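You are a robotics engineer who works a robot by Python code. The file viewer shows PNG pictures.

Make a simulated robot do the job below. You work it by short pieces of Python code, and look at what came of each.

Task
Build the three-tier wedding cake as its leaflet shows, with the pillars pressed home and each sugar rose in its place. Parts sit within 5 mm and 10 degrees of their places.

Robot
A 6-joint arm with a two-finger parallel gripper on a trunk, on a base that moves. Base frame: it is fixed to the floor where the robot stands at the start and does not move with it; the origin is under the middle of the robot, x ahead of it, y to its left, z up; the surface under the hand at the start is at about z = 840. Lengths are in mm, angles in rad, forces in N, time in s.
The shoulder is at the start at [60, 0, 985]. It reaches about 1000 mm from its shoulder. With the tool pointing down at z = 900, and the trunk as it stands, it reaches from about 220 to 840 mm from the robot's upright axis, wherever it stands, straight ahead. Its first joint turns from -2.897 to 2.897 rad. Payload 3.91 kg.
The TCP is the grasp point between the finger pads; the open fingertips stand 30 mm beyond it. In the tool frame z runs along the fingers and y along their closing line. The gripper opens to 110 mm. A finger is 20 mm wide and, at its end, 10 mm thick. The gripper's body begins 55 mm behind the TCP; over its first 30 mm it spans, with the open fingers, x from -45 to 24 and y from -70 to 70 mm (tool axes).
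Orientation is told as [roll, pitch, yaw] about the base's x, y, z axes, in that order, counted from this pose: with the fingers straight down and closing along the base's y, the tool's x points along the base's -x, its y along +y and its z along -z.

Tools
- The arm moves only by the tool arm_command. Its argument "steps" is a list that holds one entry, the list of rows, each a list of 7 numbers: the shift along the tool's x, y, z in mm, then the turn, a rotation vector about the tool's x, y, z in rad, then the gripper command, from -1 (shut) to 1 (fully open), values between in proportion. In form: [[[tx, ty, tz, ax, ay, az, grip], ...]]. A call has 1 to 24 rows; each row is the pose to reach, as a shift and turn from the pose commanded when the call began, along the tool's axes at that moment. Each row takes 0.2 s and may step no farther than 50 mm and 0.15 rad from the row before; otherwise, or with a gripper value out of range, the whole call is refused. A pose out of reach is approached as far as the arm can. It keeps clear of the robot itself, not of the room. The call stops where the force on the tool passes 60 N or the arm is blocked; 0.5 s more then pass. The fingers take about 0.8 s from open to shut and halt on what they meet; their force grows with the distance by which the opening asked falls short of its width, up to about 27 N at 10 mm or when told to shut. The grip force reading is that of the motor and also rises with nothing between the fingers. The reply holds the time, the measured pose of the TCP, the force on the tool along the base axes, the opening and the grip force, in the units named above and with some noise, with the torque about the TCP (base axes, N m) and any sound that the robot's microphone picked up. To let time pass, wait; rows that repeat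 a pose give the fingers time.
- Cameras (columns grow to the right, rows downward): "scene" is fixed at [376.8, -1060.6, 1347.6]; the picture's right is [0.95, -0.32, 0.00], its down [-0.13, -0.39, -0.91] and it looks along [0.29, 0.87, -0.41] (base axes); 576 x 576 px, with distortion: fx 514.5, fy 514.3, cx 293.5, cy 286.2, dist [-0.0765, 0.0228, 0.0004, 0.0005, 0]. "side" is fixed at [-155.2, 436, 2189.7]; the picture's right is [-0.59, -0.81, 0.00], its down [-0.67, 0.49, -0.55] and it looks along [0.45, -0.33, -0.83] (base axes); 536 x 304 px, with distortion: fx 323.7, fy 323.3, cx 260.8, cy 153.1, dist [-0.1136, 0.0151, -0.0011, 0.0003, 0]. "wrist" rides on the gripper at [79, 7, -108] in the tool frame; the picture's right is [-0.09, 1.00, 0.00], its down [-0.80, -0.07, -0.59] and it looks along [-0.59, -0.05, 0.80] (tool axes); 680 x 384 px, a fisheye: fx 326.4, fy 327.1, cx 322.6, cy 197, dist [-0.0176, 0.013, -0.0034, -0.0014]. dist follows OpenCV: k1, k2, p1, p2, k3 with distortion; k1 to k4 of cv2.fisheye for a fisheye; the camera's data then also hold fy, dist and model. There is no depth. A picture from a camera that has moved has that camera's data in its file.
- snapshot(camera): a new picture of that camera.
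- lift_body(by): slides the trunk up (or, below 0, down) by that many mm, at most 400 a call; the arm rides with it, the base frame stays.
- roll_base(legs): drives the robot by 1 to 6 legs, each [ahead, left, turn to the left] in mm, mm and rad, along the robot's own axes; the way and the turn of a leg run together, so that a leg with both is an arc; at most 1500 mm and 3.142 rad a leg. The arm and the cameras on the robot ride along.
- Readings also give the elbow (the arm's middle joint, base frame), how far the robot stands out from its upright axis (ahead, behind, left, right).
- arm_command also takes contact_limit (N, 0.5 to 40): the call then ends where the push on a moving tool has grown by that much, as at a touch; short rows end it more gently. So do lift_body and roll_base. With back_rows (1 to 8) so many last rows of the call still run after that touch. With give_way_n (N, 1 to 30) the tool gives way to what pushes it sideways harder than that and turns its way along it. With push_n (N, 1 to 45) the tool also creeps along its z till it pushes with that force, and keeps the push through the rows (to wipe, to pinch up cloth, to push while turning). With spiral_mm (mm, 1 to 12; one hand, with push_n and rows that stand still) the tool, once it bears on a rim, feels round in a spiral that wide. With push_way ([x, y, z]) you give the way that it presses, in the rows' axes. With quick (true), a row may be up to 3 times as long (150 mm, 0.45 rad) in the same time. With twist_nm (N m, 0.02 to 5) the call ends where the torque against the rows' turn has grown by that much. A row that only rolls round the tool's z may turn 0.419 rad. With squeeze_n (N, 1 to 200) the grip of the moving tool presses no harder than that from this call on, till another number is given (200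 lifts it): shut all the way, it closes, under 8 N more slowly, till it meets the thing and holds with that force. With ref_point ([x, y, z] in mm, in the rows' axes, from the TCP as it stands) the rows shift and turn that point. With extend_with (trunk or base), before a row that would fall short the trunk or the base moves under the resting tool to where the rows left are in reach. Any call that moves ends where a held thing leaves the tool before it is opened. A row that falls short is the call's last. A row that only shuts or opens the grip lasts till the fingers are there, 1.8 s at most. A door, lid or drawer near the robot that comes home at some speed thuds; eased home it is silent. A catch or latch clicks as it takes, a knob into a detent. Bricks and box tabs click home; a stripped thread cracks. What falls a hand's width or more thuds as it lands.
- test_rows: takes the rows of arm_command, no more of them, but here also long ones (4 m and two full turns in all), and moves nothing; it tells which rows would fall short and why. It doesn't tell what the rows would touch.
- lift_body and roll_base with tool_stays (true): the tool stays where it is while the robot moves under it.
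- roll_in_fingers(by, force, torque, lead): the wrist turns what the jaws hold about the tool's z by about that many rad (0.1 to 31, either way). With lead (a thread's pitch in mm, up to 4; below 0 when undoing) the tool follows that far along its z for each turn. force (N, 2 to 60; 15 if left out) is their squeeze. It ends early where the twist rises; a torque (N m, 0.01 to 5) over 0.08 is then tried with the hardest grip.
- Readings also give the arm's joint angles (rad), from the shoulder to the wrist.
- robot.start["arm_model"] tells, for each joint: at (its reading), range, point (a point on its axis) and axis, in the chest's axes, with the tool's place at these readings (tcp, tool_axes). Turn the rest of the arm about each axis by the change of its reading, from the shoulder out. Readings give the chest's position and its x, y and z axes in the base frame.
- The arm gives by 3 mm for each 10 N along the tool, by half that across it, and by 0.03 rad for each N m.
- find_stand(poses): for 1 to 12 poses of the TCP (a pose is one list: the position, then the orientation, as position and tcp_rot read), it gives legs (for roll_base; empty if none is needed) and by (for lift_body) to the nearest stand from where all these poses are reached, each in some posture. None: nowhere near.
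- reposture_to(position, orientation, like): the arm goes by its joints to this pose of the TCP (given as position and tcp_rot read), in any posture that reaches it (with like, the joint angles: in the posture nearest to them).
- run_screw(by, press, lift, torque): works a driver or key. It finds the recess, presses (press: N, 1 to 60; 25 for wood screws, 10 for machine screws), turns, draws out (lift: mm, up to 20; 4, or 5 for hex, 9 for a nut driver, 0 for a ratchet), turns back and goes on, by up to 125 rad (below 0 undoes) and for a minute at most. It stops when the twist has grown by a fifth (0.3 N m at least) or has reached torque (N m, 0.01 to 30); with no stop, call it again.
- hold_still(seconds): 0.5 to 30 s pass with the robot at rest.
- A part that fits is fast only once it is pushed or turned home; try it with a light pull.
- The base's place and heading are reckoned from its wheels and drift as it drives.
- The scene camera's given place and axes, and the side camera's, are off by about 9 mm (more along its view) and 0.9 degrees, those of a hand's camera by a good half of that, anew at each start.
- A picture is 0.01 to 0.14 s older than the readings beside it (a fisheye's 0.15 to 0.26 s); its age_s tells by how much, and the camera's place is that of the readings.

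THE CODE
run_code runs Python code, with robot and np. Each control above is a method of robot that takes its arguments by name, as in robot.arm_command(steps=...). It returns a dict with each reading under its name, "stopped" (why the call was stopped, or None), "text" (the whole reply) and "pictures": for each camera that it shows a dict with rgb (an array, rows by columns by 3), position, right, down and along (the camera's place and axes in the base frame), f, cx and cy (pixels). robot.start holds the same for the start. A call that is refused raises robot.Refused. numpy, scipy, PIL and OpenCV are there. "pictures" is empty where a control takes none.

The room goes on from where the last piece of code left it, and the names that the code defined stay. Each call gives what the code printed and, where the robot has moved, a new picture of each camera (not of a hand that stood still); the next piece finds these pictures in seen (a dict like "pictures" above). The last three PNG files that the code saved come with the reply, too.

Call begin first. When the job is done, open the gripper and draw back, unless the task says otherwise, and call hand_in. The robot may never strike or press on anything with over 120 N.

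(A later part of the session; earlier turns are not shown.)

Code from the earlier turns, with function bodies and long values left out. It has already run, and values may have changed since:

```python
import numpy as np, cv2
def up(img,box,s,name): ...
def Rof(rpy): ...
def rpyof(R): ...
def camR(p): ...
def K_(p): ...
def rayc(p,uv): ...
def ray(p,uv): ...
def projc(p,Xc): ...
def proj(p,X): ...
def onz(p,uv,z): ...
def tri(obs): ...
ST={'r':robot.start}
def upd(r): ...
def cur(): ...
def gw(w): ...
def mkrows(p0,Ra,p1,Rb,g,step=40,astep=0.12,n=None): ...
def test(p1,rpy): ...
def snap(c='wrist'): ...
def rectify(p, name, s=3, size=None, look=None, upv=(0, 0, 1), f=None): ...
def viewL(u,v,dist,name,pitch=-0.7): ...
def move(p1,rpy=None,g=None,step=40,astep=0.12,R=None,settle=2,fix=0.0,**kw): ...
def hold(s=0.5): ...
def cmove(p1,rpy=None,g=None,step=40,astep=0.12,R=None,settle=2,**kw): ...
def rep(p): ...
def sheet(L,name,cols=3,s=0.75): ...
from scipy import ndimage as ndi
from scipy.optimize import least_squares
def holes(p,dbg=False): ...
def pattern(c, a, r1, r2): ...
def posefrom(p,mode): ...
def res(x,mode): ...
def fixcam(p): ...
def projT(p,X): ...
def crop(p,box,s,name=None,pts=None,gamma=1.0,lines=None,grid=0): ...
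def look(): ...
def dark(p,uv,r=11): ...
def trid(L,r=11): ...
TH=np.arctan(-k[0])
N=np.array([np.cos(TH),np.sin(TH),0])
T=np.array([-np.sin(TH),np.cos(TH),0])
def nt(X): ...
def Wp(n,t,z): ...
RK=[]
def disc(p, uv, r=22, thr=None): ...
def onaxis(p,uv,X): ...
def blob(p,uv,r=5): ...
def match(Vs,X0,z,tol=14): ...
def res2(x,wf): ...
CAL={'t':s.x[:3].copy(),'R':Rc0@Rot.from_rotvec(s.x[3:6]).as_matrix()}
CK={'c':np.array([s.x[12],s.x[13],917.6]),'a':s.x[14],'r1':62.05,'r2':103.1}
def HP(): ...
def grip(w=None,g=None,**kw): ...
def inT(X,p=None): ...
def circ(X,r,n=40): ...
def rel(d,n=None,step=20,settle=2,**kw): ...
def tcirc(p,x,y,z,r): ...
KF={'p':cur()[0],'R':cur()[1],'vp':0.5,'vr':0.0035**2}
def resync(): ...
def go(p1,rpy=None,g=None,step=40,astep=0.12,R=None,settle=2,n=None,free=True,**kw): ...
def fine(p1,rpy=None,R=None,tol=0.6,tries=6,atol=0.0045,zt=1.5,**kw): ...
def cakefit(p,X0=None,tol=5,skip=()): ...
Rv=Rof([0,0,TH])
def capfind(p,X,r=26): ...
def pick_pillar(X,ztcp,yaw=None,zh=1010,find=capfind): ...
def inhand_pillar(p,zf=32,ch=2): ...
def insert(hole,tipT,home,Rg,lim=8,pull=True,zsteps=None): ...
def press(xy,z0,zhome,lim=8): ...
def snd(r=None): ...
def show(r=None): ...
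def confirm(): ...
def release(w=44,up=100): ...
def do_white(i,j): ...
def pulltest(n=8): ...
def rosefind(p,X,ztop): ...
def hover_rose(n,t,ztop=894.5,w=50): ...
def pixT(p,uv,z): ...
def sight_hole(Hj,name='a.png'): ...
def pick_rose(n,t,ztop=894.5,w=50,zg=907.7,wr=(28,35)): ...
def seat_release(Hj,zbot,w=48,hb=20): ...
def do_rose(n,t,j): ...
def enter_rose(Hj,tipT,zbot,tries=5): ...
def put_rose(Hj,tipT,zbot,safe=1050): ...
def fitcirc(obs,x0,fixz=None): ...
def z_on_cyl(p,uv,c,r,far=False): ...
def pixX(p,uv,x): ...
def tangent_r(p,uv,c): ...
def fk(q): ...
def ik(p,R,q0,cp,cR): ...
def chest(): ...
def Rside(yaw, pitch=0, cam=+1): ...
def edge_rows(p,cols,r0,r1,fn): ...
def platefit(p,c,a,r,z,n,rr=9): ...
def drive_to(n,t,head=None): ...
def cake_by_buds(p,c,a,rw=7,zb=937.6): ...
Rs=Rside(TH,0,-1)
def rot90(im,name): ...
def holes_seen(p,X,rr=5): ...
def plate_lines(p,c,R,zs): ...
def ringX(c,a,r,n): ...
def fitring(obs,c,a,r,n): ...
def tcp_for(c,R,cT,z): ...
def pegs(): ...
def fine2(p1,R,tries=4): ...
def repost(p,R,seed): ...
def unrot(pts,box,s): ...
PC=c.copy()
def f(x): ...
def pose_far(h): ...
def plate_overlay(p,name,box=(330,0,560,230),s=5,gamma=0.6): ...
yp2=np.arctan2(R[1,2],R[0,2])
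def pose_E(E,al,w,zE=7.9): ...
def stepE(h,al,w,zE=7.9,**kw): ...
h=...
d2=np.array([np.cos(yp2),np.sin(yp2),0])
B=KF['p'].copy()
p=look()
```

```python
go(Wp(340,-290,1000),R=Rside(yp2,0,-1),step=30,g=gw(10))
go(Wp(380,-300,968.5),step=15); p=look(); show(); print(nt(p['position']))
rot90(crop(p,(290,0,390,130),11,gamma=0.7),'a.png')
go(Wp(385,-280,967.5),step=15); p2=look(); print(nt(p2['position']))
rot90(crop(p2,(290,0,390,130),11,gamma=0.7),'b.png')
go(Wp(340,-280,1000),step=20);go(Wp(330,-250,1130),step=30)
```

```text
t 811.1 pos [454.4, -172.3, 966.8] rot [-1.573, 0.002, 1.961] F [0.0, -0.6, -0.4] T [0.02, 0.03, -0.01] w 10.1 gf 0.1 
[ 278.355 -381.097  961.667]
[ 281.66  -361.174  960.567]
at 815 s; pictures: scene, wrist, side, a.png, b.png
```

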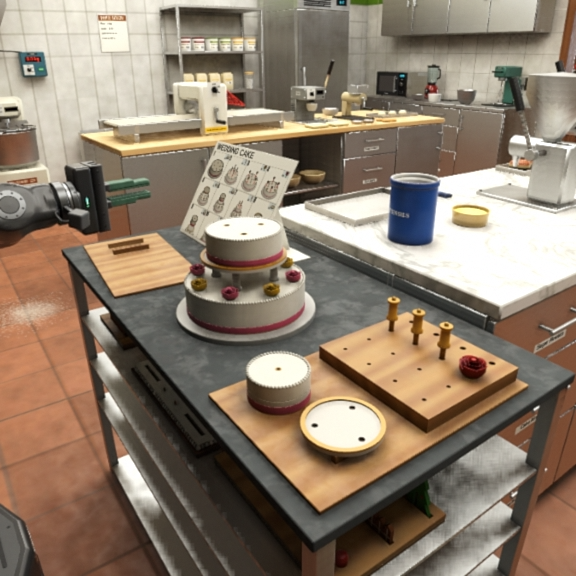

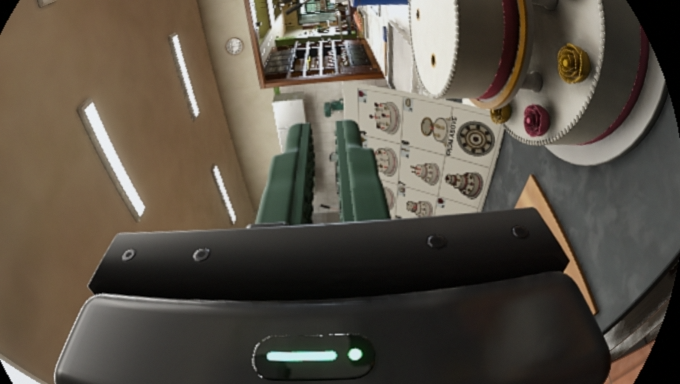

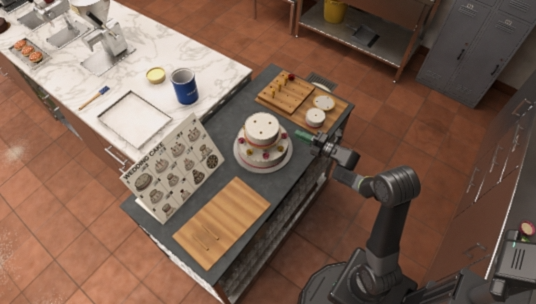

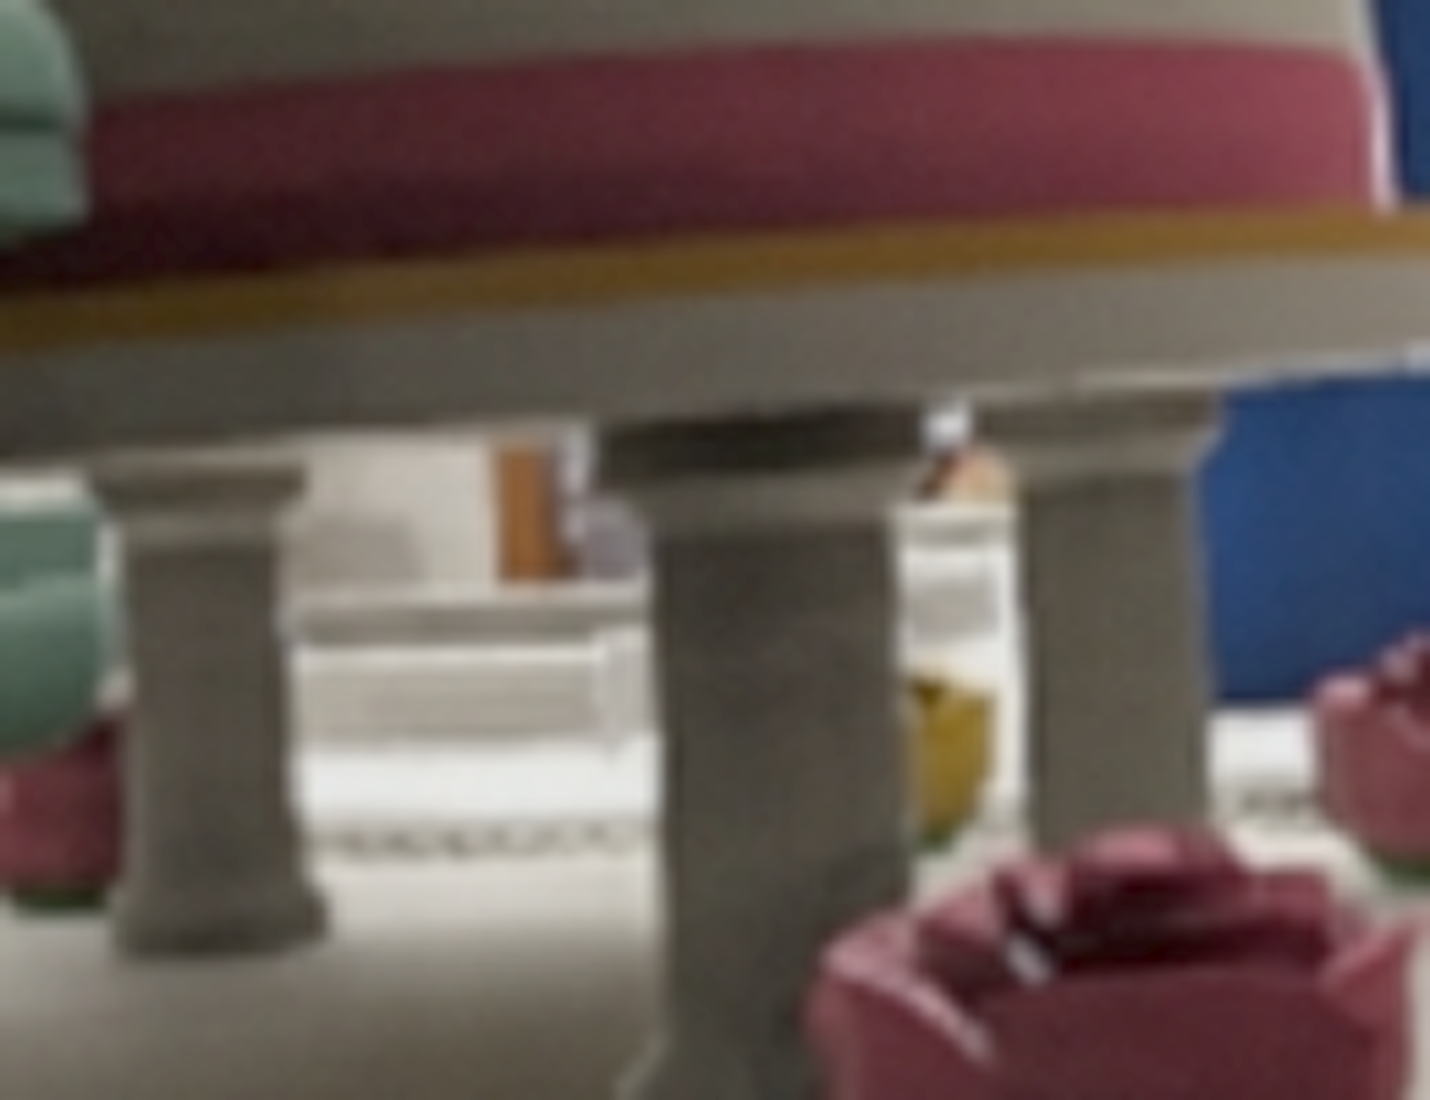

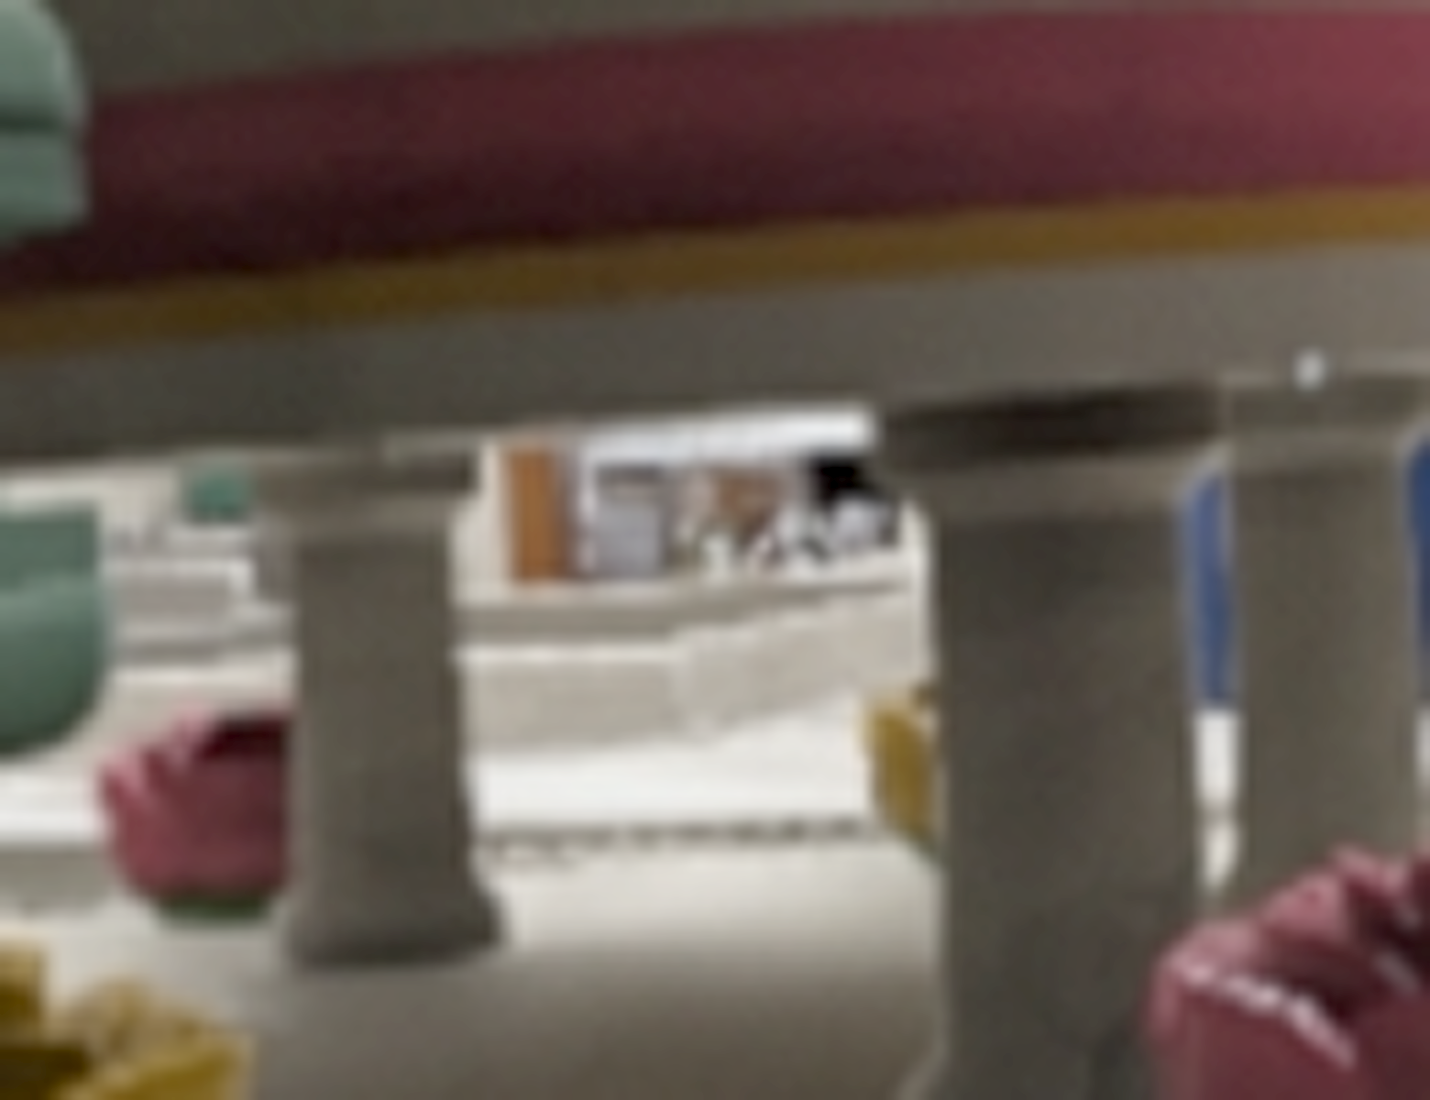

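```python
go(Wp(280,-60,1180),R=Rs)
repost(Wp(260,-10,1200),Rv,[0,0.3,0,1.2,0,1.6,0])
drive_to(-263,-515); drive_to(-20,-515)
go(Wp(520,-265,1200),R=Rv,g=1.0); p=look()
c,a,e=cake_by_buds(p,CK['c'],CK['a'],rw=9); print(nt(c),np.degrees(a),e.tolist())
h=holes(p); print(nt(onz(p,h[:,:2],1025.3)))
crop(p,(180,0,480,230),4,'a.png',pts=proj(p,pattern([c[0],c[1],937.6],a,62,103.1)[4:]));
```

```text
ik [-0.099  0.328  0.     1.116 -0.     1.698  0.114] 0.0
t 821.0 pos [250.8, 69.0, 1199.1] rot [-0.001, -0.001, 0.3] F [0.6, 0.4, -0.4] T [-0.02, -0.01, -0.02] w 10.1 gf 0.0 
[-0.099, 0.325, 0.0, 1.117, -0.002, 1.698, 0.117]
base [-256.304 -516.299    0.   ] 0.312 None
base [ -35.188 -509.57     0.   ] 0.31 None
Traceback (most recent call last):
  File "code73", line 6, in <module>
    c,a,e=cake_by_buds(p,CK['c'],CK['a'],rw=9); print(nt(c),np.degrees(a),e.tolist())
          ~~~~~~~~~~~~^^^^^^^^^^^^^^^^^^^^^^^^
  File "code51", line 10, in cake_by_buds
    Y=np.array(Y)[:,:2]; Xs=np.array(Xs)[:,:2]-c[:2]
      ~~~~~~~~~~~^^^^^^
IndexError: too many indices for array: array is 1-dimensional, but 2 were indexed
at 829 s; pictures: scene, wrist, side
```

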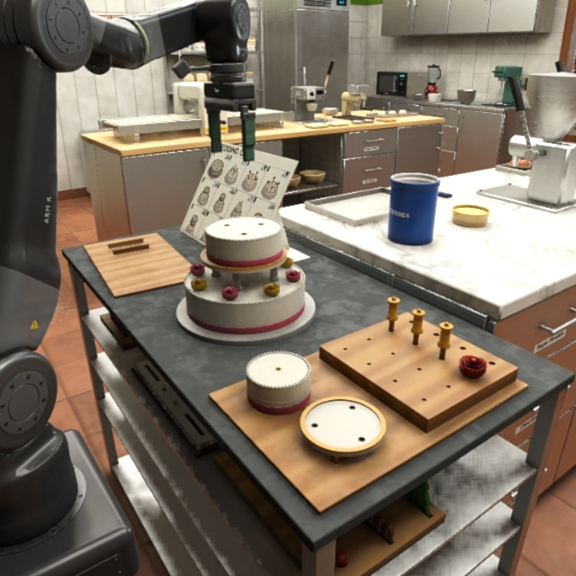

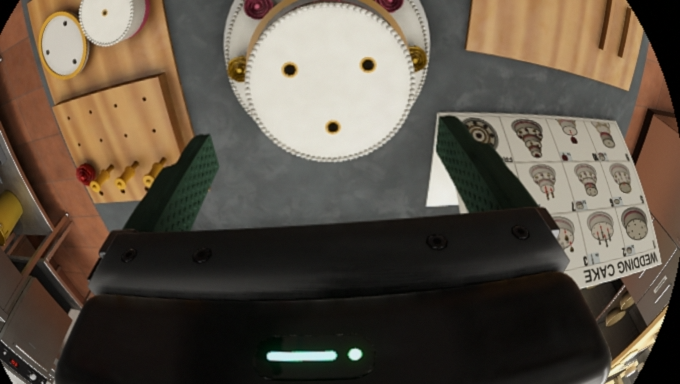

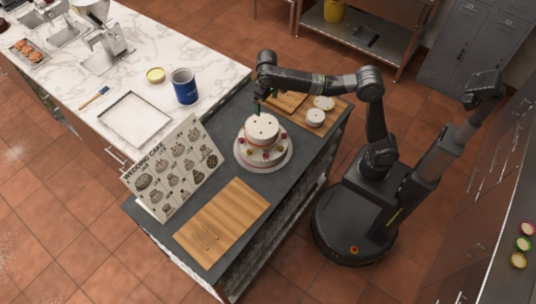

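```python
def view_from(cam,R):
    go(np.asarray(cam)-R@CAL['t'],R=R); return look()
def tier_holes(p,z,c0,tol=55):
    h=holes(p); Y=onz(p,h[:,:2],z); k=np.abs(np.linalg.norm(Y[:,:2]-c0[:2],axis=1)-40)<12; return Y[k],h[k,:2]
Y,_=tier_holes(p,1025.3,CK['c']); print(nt(Y)); m0=Y.mean(0)
TV=[]
for yaw in (0,1.0,-1.0):
    R=Rof([0,0.3,TH+yaw]); p=view_from([m0[0],m0[1],1400],R); TV.append(p)
    Y,uv=tier_holes(p,1025.3,m0); m=Y.mean(0)
    c,a,e=cake_by_buds(p,m-3*N,CK['a'],rw=5); print('cake',nt(c),np.degrees(a),e.tolist())
    print('tier',nt(m)-nt(c),np.linalg.norm(Y-m,axis=1),np.degrees(np.arctan2(*(Y-m)[:,1::-1].T)))
p=TV[0]; crop(p,(210,0,440,220),5,'a.png',pts=proj(p,pattern([c[0],c[1],937.6],a,62,103.1)[4:]));
```

```text
[[ 517.771 -226.835 1025.3  ]
 [ 516.964 -296.094 1025.3  ]
 [ 577.315 -262.157 1025.3  ]]
cake [ 534.556 -264.269  917.6  ] 60.75038470187973 [[0.5, -0.0], [-0.5, 0.0]]
tier [  2.8    2.28 107.7 ] [39.862 39.943 39.872] [ 136.608 -103.342   16.734]
cake [ 534.57  -264.291  917.6  ] 60.85337775035496 [[0.4, -0.0], [-0.4, 0.0]]
tier [  2.762   2.111 107.7  ] [39.779 39.71  39.752] [ 136.672 -103.34    16.581]
cake [ 534.088 -263.929  917.6  ] 61.035715871428955 [[0.7, -0.0], [-0.7, 0.0]]
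tier [  3.509   2.14  107.7  ] [40.135 40.094 40.094] [ 136.645 -103.321   16.611]
at 833 s; pictures: scene, wrist, side, a.png
```

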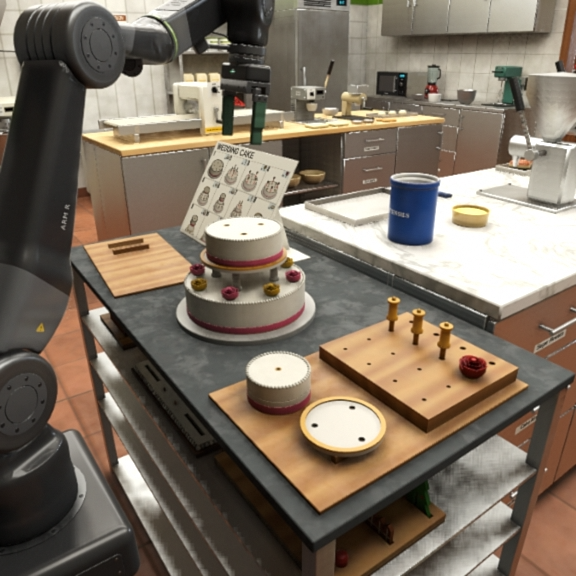

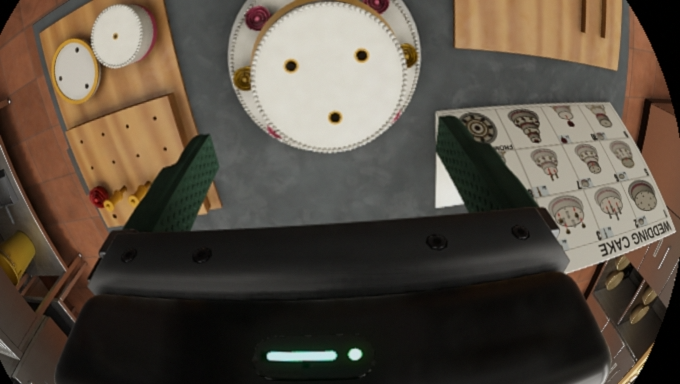

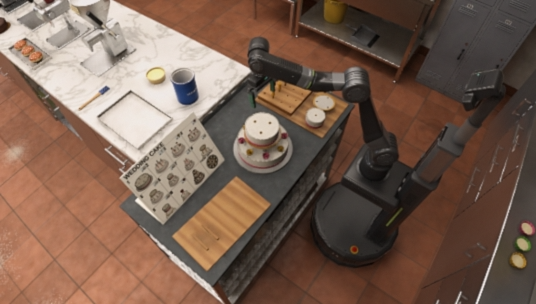

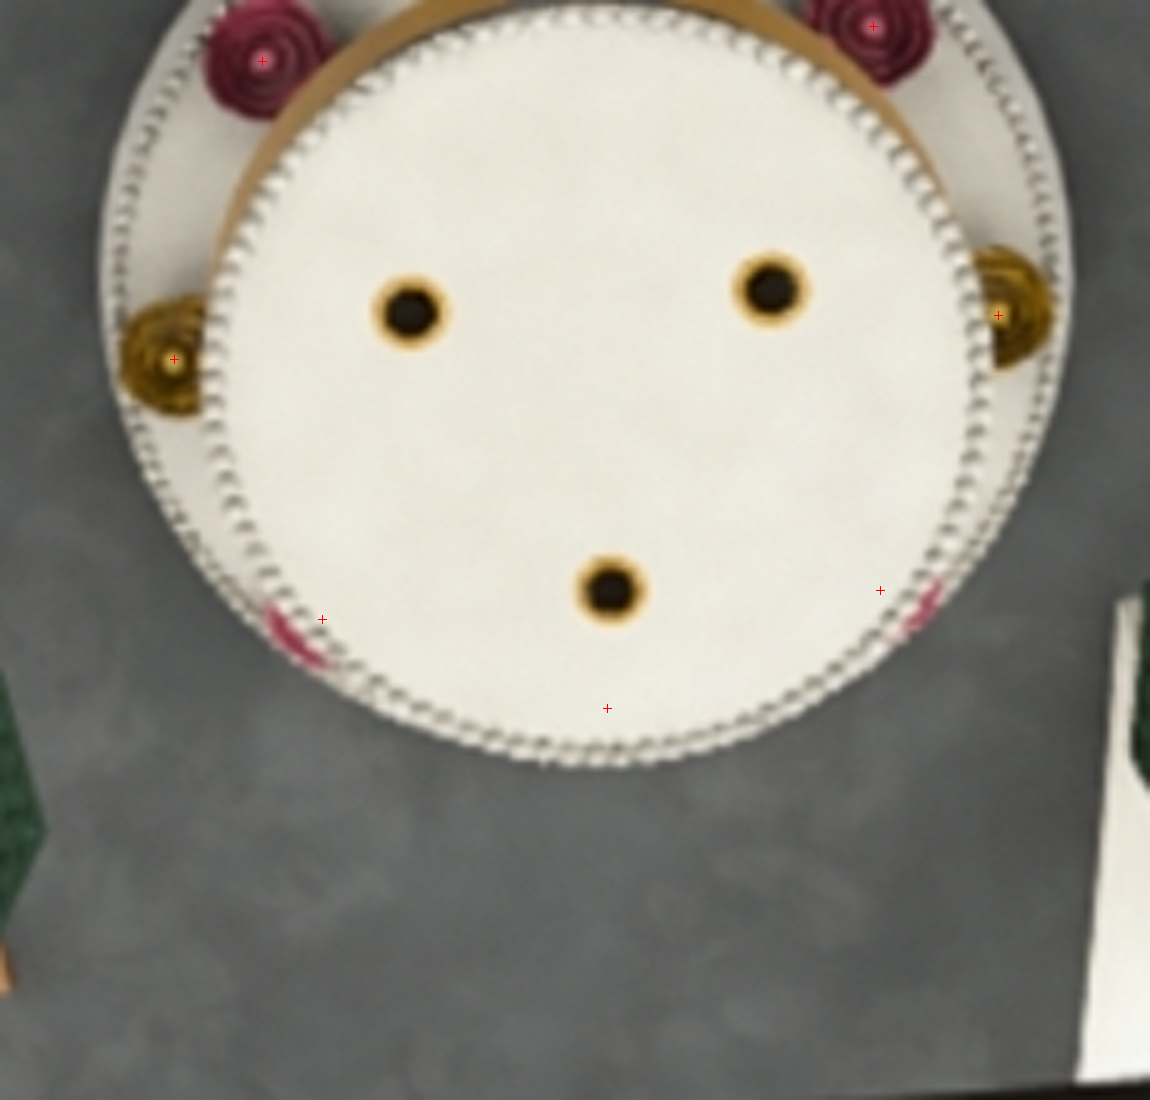

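```python
show(); print(ST['r']['joint angles'],ST['r']['trunk travel left (down, up)']); resync()
go(Wp(480,-300,1170),R=Rv)
r=upd(robot.lift_body(by=130)); show(); resync()
def cake_by_buds(p,c,a,rw=7,zb=937.6,hide=None):
    for it in range(2):
        X=pattern([c[0],c[1],zb],a,62.05,103.1)[4:]; Y=[];Xs=[]
        for x,q in zip(X,proj(p,X)):
            if not(5<q[1]<205 and 60<q[0]<620): continue
            x0,y0=int(round(q[0])),int(round(q[1])); r=rw if it==0 else 3
            ys=max(y0-r,0); sub=p['rgb'][ys:y0+r+1,x0-r:x0+r+1].astype(float)
            sat=(sub.max(2)-sub.min(2))/np.maximum(sub.max(2),1)
            v=sub.sum(2)*(ndi.minimum_filter(sat,3)>0.3)
            if (v>0).mean()<0.55: continue
            w=np.clip(v-(v.max()+np.median(v[v>0]))/2,0,None); lab,n=ndi.label(w>0); w=w*(lab==lab.ravel()[w.argmax()])
            cy,cx=ndi.center_of_mass(w); Y.append(onz(p,(cx+x0-r,cy+ys),zb)[0]); Xs.append(x)
        Y=np.array(Y)[:,:2]; Xs=np.array(Xs)[:,:2]-c[:2]
        f=lambda v:((Xs@np.array([[np.cos(v[2]),np.sin(v[2])],[-np.sin(v[2]),np.cos(v[2])]])+v[:2])-Y).ravel()
        s=least_squares(f,[c[0],c[1],0],loss='soft_l1',f_scale=0.5); c=np.array([s.x[0],s.x[1],917.6]); a=a+s.x[2]
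    return c,a,np.round(s.fun.reshape(-1,2),1)
CK['c'],CK['a']=Wp(534.4,-264.2,917.6),np.radians(61.2)
def survey(yaws=(0,1.0,-0.8),zc=1420,ztop=1025.3):
    out=[]
    for yaw in yaws:
        R=Rof([0,0.3,TH+yaw]); p=view_from([CK['c'][0],CK['c'][1],zc],R); out.append(p)
        print('cam',nt(p['position']),ST['r']['tcp_rot'])
        Y,uv=tier_holes(p,ztop,CK['c']); m=Y.mean(0)
        c,a,e=cake_by_buds(p,CK['c'],CK['a'],rw=4); print('  cake',nt(c),np.degrees(a).round(1),e.tolist())
        print('  tier',nt(m)-nt(c),np.linalg.norm(Y-m,axis=1),np.degrees(np.arctan2(*(Y-m)[:,1::-1].T)))
    return out
TV=survey()
p=TV[0]; crop(p,(210,0,440,220),5,'a.png',pts=proj(p,HP()[4:]+[0,0,20]));
```

```text
t 832.8 pos [594.4, -96.7, 1230.2] rot [0.021, 0.111, 0.222] F [0.9, -0.4, -0.3] T [0.01, -0.01, -0.01] w 110.3 gf 0.1 
[-0.518, 0.644, 0.0, 0.567, 0.087, 2.007, 0.644] [-400.0, 140.0]
t 836.7 pos [547.0, -142.0, 1299.2] rot [-0.005, -0.001, 0.306] F [0.3, -0.9, 0.7] T [0.0, 0.0, 0.0] w 110.3 gf 0.1 
cam [ 510.16  -269.876 1417.909] [0.0, 0.241, 0.301]
  cake [ 534.157 -262.744  917.6  ] 61.1 [[-0.3, 0.5], [-0.2, -0.1], [0.4, 0.3], [0.5, -0.5], [-0.7, 0.1], [0.2, -0.5]]
  tier [  3.49    1.867 107.7  ] [39.864 39.775 39.834] [ 136.832 -103.192   16.709]
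cam [ 507.09  -270.592 1417.115] [0.0, 0.232, 0.409]
  cake [ 534.318 -261.717  917.6  ] 61.1 [[-0.2, 0.1], [-0.1, 0.0], [0.7, 0.4], [0.6, -0.4], [-0.4, 0.1], [-0.2, -0.2]]
  tier [  3.395   1.605 107.7  ] [39.841 39.888 39.934] [-103.446  136.67    16.554]
cam [ 534.055 -265.367 1421.046] [0.002, 0.3, -0.589]
  cake [ 534.21  -262.797  917.6  ] 61.1 [[-0.1, -0.1], [-0.2, -0.1], [0.5, 0.5], [0.7, -0.1], [-0.5, 0.5], [0.3, -0.3], [-0.7, -0.2]]
  tier [  3.614   1.737 107.7  ] [39.926 40.002 39.931] [ 136.551 -103.394   16.673]
at 843 s; pictures: scene, wrist, side, a.png
```

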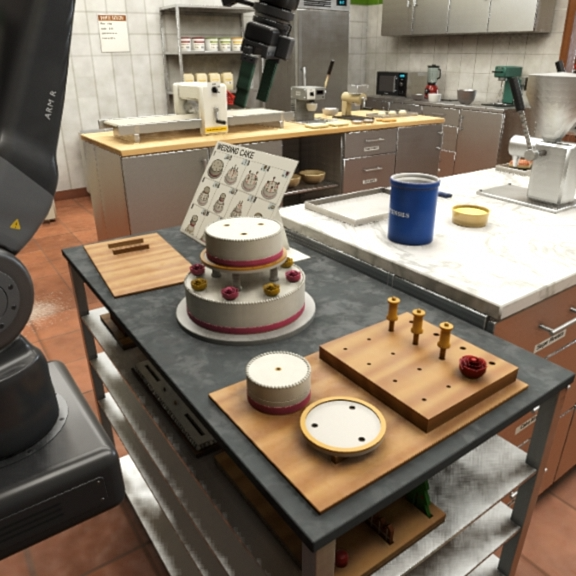

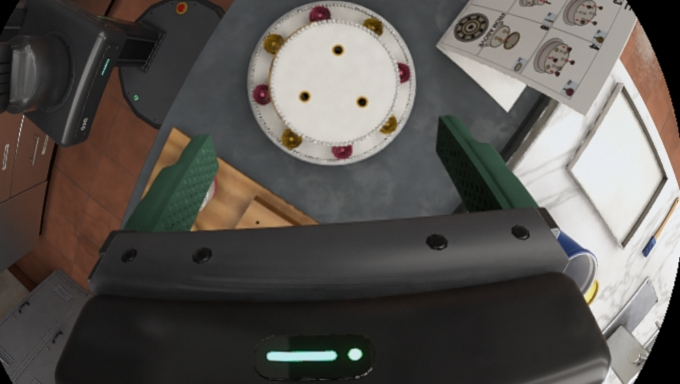

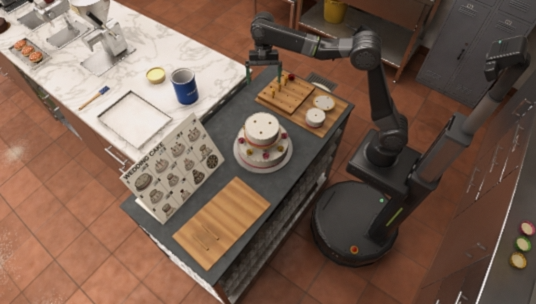

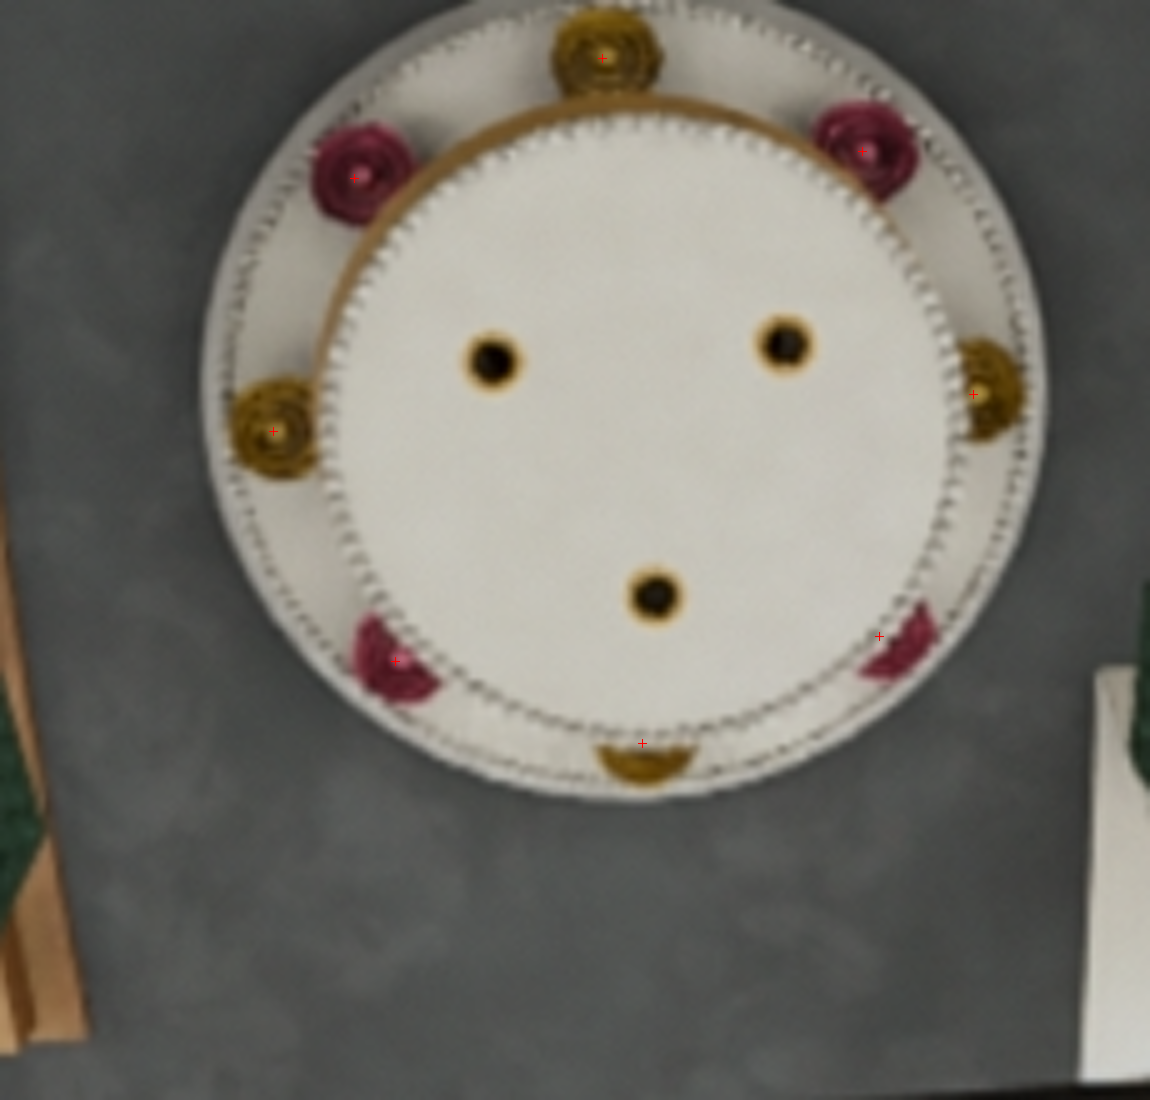

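```python
CK['c'],CK['a']=Wp(534.2,-262.5,917.6),np.radians(61.1)
def nudge(center,off,Rt,ztip,w=60,zsafe=1130,extra=0.3):
    o=off[0]*N+off[1]*T; L=np.linalg.norm(o); u=o/L; yaw=np.arctan2(u[1],u[0]); R=Rof([0,0,yaw])
    reach=np.sqrt(Rt**2-(w/2)**2)+10.5
    c=np.array([center[0],center[1],0])+o
    go(c+(reach+7)*u+[0,0,zsafe],R=R,g=gw(w))
    go(c+(reach+7)*u+[0,0,ztip+90],R=R)
    r=go(c+(reach+7)*u+[0,0,ztip+30],R=R,step=8,contact_limit=3)
    if r['stopped']: return
    fine(c+(reach+3)*u+[0,0,ztip+30],R=R,tol=0.7,tries=3)
    for s_ in (reach-L*0.5,reach-L-extra):
        r=go(c+s_*u+[0,0,ztip+30],step=0.7,contact_limit=9,free=False); print('pushed to',round((cur()[0]-c)@u-reach,1),'F',r.get('mean force'))
    go(KF['p']+7*u,step=3,free=False); go([KF['p'][0],KF['p'][1],zsafe],step=20)
go(Wp(560,-262,1200),R=Rv)
nudge(CK['c'],(3.5,1.75),77.5,980)
TV=survey((-0.8,-1.3))
```

```text
pushed to -1.3 F [2.21, 1.01, 0.29]
pushed to -4.3 F [1.92, 0.73, 0.01]
cam [ 530.843 -264.048 1419.886] [0.003, 0.301, -0.495]
  cake [ 534.02  -263.762  917.6  ] 61.1 [[0.4, -0.5], [-0.6, 0.1], [-0.3, 0.1], [0.2, 0.3], [0.8, -0.3], [-0.6, 0.4], [0.2, -0.4], [-0.1, 0.2]]
  tier [ -0.307   0.847 107.7  ] [39.93  39.956 39.895] [ 135.944 -103.976   16.016]
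cam [ 535.133 -261.965 1419.3  ] [-0.007, 0.3, -1.0]
  cake [ 534.646 -263.619  917.6  ] 61.2 [[0.1, -0.7], [0.1, 0.2], [-0.6, -0.1], [0.1, 0.1], [0.8, -0.1], [-0.4, 0.6], [0.2, -0.2], [-0.2, 0.1]]
  tier [ -0.804   1.113 107.7  ] [39.868 39.931 39.914] [ 135.989   16.014 -104.077]
at 865 s; pictures: scene, wrist, side
```

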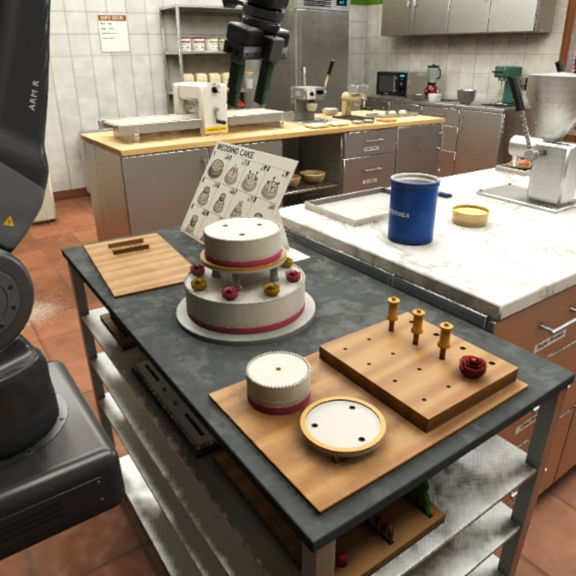

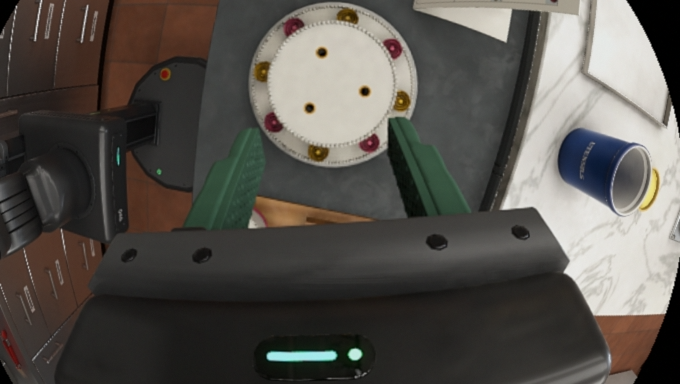

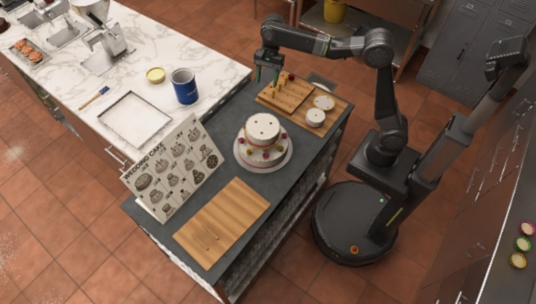

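```python
CK['c'],CK['a']=Wp(534.3,-263.4,917.6),np.radians(61.15)
p=RK[4]; X=tri([(RK[0],(305.5,170.5)),(RK[4],(288,75.5)),(RK[3],(372,101)),(RK[2],(257,133))])[0]; print(nt(X))
for nm,uv in [('hole',(289,5)),('foot L',(271.7,32)),('foot R',(304,32)),('cap',(288,75.5))]: print(nm,onaxis(p,uv,X))
go(Wp(560,-400,1200),R=Rv,g=gw(44)); go(Wp(675,-550.5,1060),R=Rv); fine(Wp(675,-550.5,995),R=Rv,tol=1.2,tries=2)
p=look()
def capfit(p,X,R=11,span=4):
    # centre of a flat round cap by the edge strength along its outline
    g=cv2.GaussianBlur(p['rgb'].astype(np.float32),(0,0),0.7)
    a=np.linspace(0,2*np.pi,48,endpoint=False); u=np.c_[np.cos(a),np.sin(a),0*a]
    def samp(P_): q=proj(p,P_); return np.stack([ndi.map_coordinates(g[...,k],[q[:,1],q[:,0]],order=1) for k in range(3)],1)
    def score(d):
        c=X+[d[0],d[1],0]; return np.sqrt(np.linalg.norm(samp(c+(R-0.7)*u)-samp(c+(R+0.7)*u),axis=1)).mean()
    best=max(((score((i,j)),i,j) for i in np.arange(-span,span+.1,0.5) for j in np.arange(-span,span+.1,0.5)))
    best=max(((score((i,j)),i,j) for i in best[1]+np.arange(-.5,.51,0.125) for j in best[2]+np.arange(-.5,.51,0.125)))
    return X+[best[1],best[2],0],best[0]
GX=[capfit(p,Wp(n,t,936)) for n,t in [(674.6,-550.5),(673.7,-610.3),(672.7,-670)]]
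for x,sc0 in GX: print(nt(x),sc0)
crop(p,(110,50,380,190),5,'a.png',gamma=0.8,grid=20,lines=[proj(p,circ(x,11)) for x,_ in GX]);
```

```text
[ 679.508 -659.212  936.062]
hole (np.float64(873.7), np.float64(0.1))
foot L (np.float64(901.2), np.float64(11.2))
foot R (np.float64(901.6), np.float64(10.0))
cap (np.float64(937.0), np.float64(0.5))
[ 675.286 -551.239  936.   ] 5.729799
[ 674.587 -611.233  936.   ] 6.5727334
[ 673.4   -671.529  936.   ] 7.3852005
at 873 s; pictures: scene, wrist, side, a.png
```

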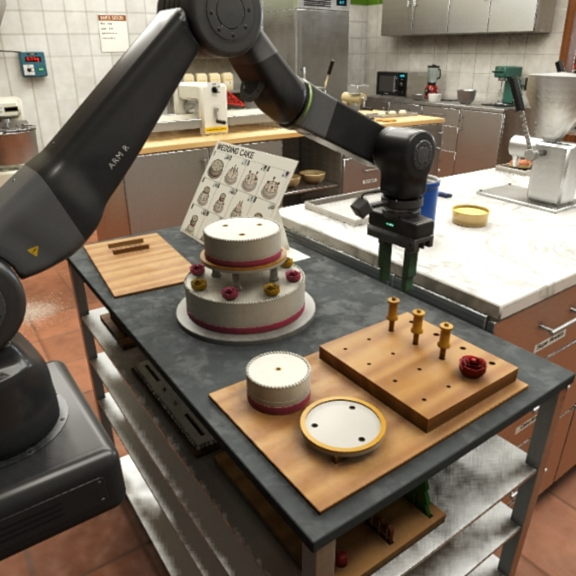

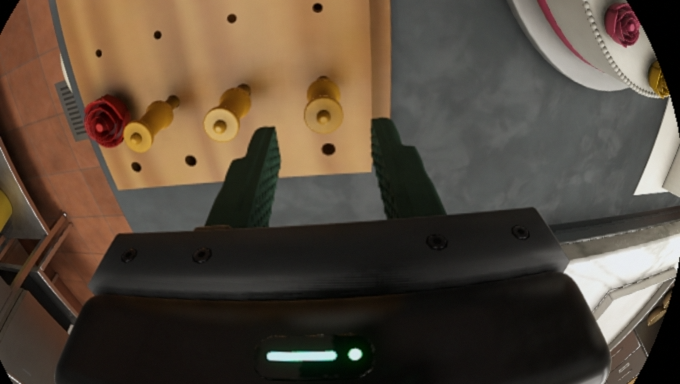

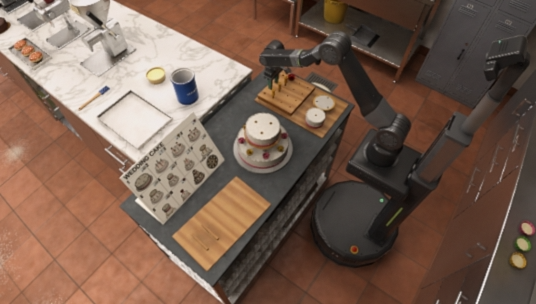

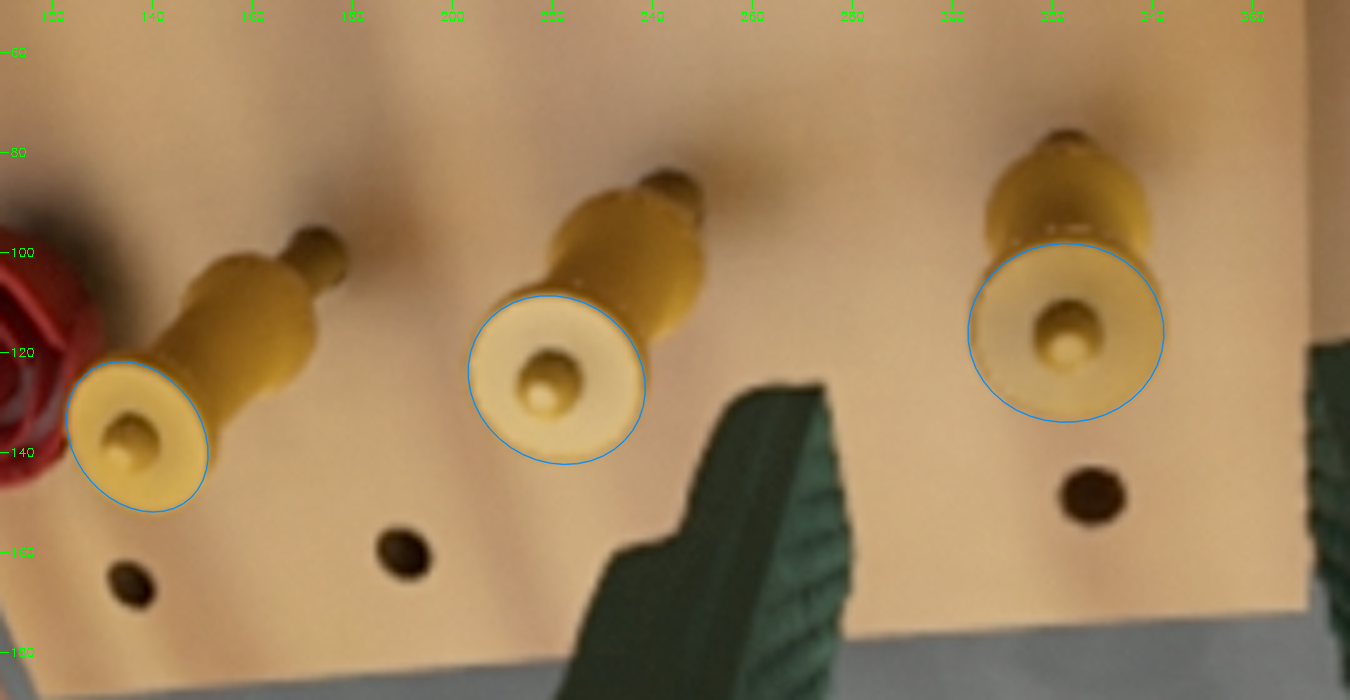

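```python
ZM=1025.4
def do_gold(i,ang):
    X=GX[i][0]
    go([X[0],X[1],max(1060,KF['p'][2])],R=Rv,g=gw(44)); fine([X[0],X[1],995],R=Rv,tol=1.2,tries=2)
    p=look(); Y,sc0=capfit(p,X,span=3); print('cap',nt(Y),Y-X)
    fine([Y[0],Y[1],930.6],step=20,tol=0.8,zt=0.7,tries=3); zc=0.5*(KF['p'][2]+cur()[0][2])
    grip(g=-1,squeeze_n=200); show(); assert 18<ST['r']['gripper_width']<24
    go(KF['p']+[0,0,70],step=12,free=False); resync(); show()
    zf=zc-896.8
    go(Wp(660,-520,1190),R=Rv)
    Hh=Wp(533.8,-262.5,ZM)+40*np.array([np.cos(ang),np.sin(ang),0])
    go([Hh[0],Hh[1],1190],R=Rv); fine(Hh+[0,0,zf+48+42],R=Rv,tol=1.2,tries=2)
    p=look(); xy,e=inhand_pillar(p,zf); print('inhand',xy,e,'zf',zf)
    h=holes(p); Yh=onz(p,h[:,:2],ZM); k=np.linalg.norm(Yh-Hh,axis=1); print('holes',(nt(Yh)-nt(Hh)).round(1).tolist())
    crop(p,(280,50,370,150),8,'a.png',gamma=0.8,grid=10,lines=[tcirc(p,xy[0],xy[1],zf,11),tcirc(p,xy[0]+0.2,xy[1],zf+46,4.75),proj(p,circ(Hh,7.5))])
    return Hh,Yh,xy,e,zf,p
Hh,Yh,xy,e,zf,p=do_gold(0,np.radians(16.0))
```

```text
cap [ 675.77  -551.783  936.   ] [ 0.625 -0.375  0.   ]
t 880.6 pos [810.2, -324.6, 931.4] rot [0.003, 0.002, 0.305] F [-0.3, 0.6, 0.0] T [0.04, 0.01, -0.01] w 21.2 gf 26.7 
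t 882.3 pos [809.3, -322.9, 1002.8] rot [0.0, 0.002, 0.306] F [0.3, -0.5, 0.1] T [-0.01, -0.02, 0.05] w 21.2 gf 26.6 
inhand [ 0.321 -0.146] 0.0873121397836325 zf 33.542415023220656
holes [[-0.9, -0.1, 0.0]]
at 890 s; pictures: scene, wrist, side, a.png
```

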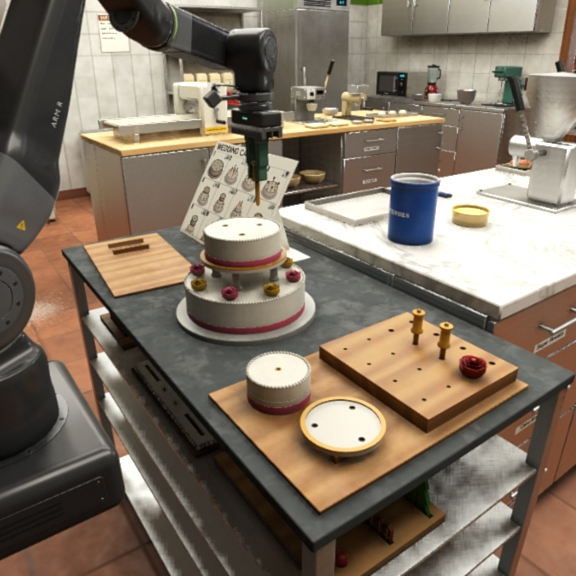

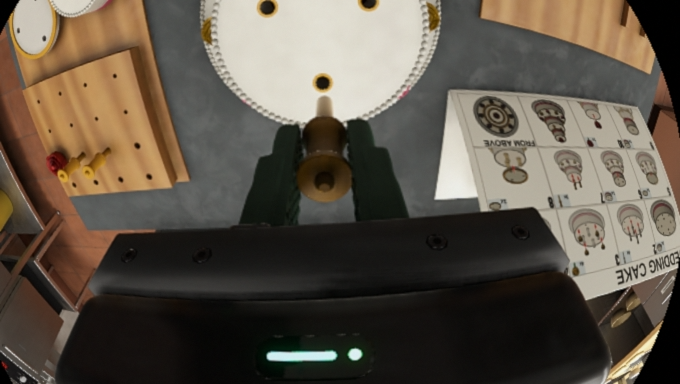

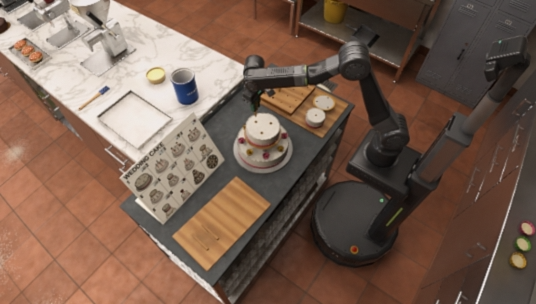

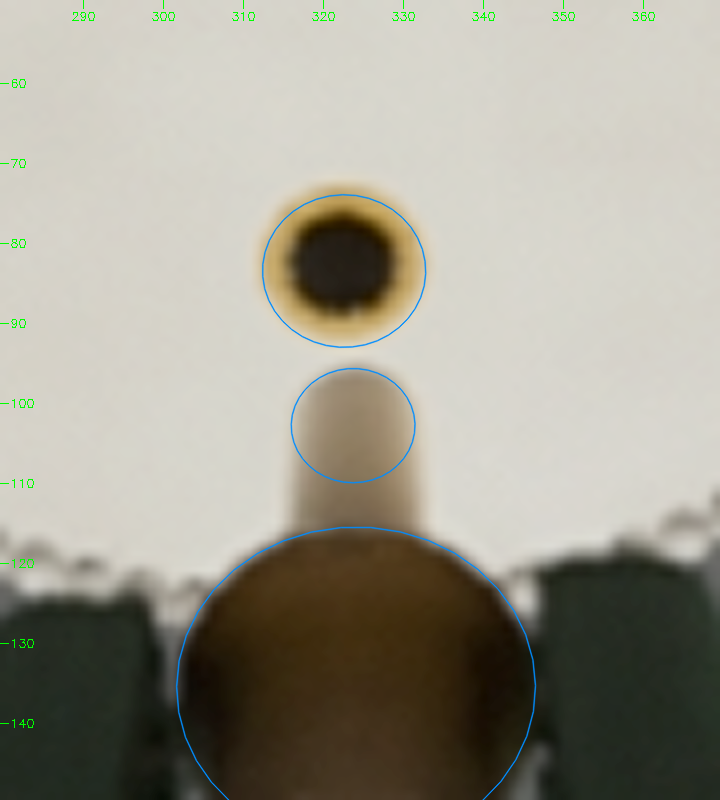

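```python
def put_gold(Hh,Yh,xy,zf):
    k=np.linalg.norm(Yh-Hh,axis=1); assert k.min()<3
    Hs=0.75*Yh[k.argmin()]+0.25*Hh
    tipT=np.array([xy[0]+0.2,xy[1],zf+48]); tgt=Hs+[0,0,5]-KF['R']@tipT
    go(tgt+[0,0,4],step=15); fine(tgt,tol=0.8,tries=2)
    ok=press(tgt[:2],tgt[2],ZM+zf+0.5,lim=7)
    return ok
ok=put_gold(Hh,Yh,xy,zf)
if ok:
    hold(); show(); snd()
    for i in range(8):
        rel([0,0,0.8]); f=ST['r']['mean force']
        if f[2]<-1.5: break
    print('pull',f,cur()[0]); release(44,90)
```

```text
t 894.1 pos [625.8, -79.2, 1097.0] rot [-0.004, -0.003, 0.305] F [1.7, -1.2, 1.6] T [-0.1, -0.12, -0.01] w 21.2 gf 26.6 
    {'mean force': [1.83, -1.14, 0.94]}
t 895.7 pos [627.6, -79.0, 1081.7] rot [-0.006, 0.0, 0.304] F [1.0, -0.5, -0.8] T [-0.14, -0.08, 0.0] w 21.2 gf 27.2 
    {'mean force': [0.22, -2.02, 0.29]}
t 897.3 pos [627.3, -79.9, 1065.8] rot [-0.002, 0.0, 0.306] F [0.6, -0.2, 0.1] T [0.0, 0.02, 0.01] w 21.2 gf 27.7 
    {'mean force': [-0.13, 0.07, -0.31]}
t 898.3 pos [627.7, -80.1, 1061.1] rot [-0.002, 0.0, 0.306] F [-0.3, 0.3, 0.0] T [-0.01, 0.0, 0.02] w 21.2 gf 27.3 
    {'mean force': [-0.52, 0.26, -0.48]}
t 899.9 pos [626.5, -80.1, 1058.0] rot [-0.002, 0.002, 0.306] F [-1.5, -1.3, 4.2] T [-0.02, 0.03, -0.01] w 21.2 gf 26.5 
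    {'mean force': [-1.69, -1.67, 4.58], 'heard': 'snap'}
heard snap: True
t 900.4 pos [626.6, -80.1, 1058.0] rot [-0.002, 0.002, 0.306] F [-0.9, -1.8, 5.6] T [-0.05, 0.08, 0.01] w 21.2 gf 27.2 
    {'mean force': [-0.96, -1.44, 4.74]}
pull [-0.75, -0.83, -2.76] [ 626.7  -79.9 1058.1]
at 906 s; pictures: scene, wrist, side
```

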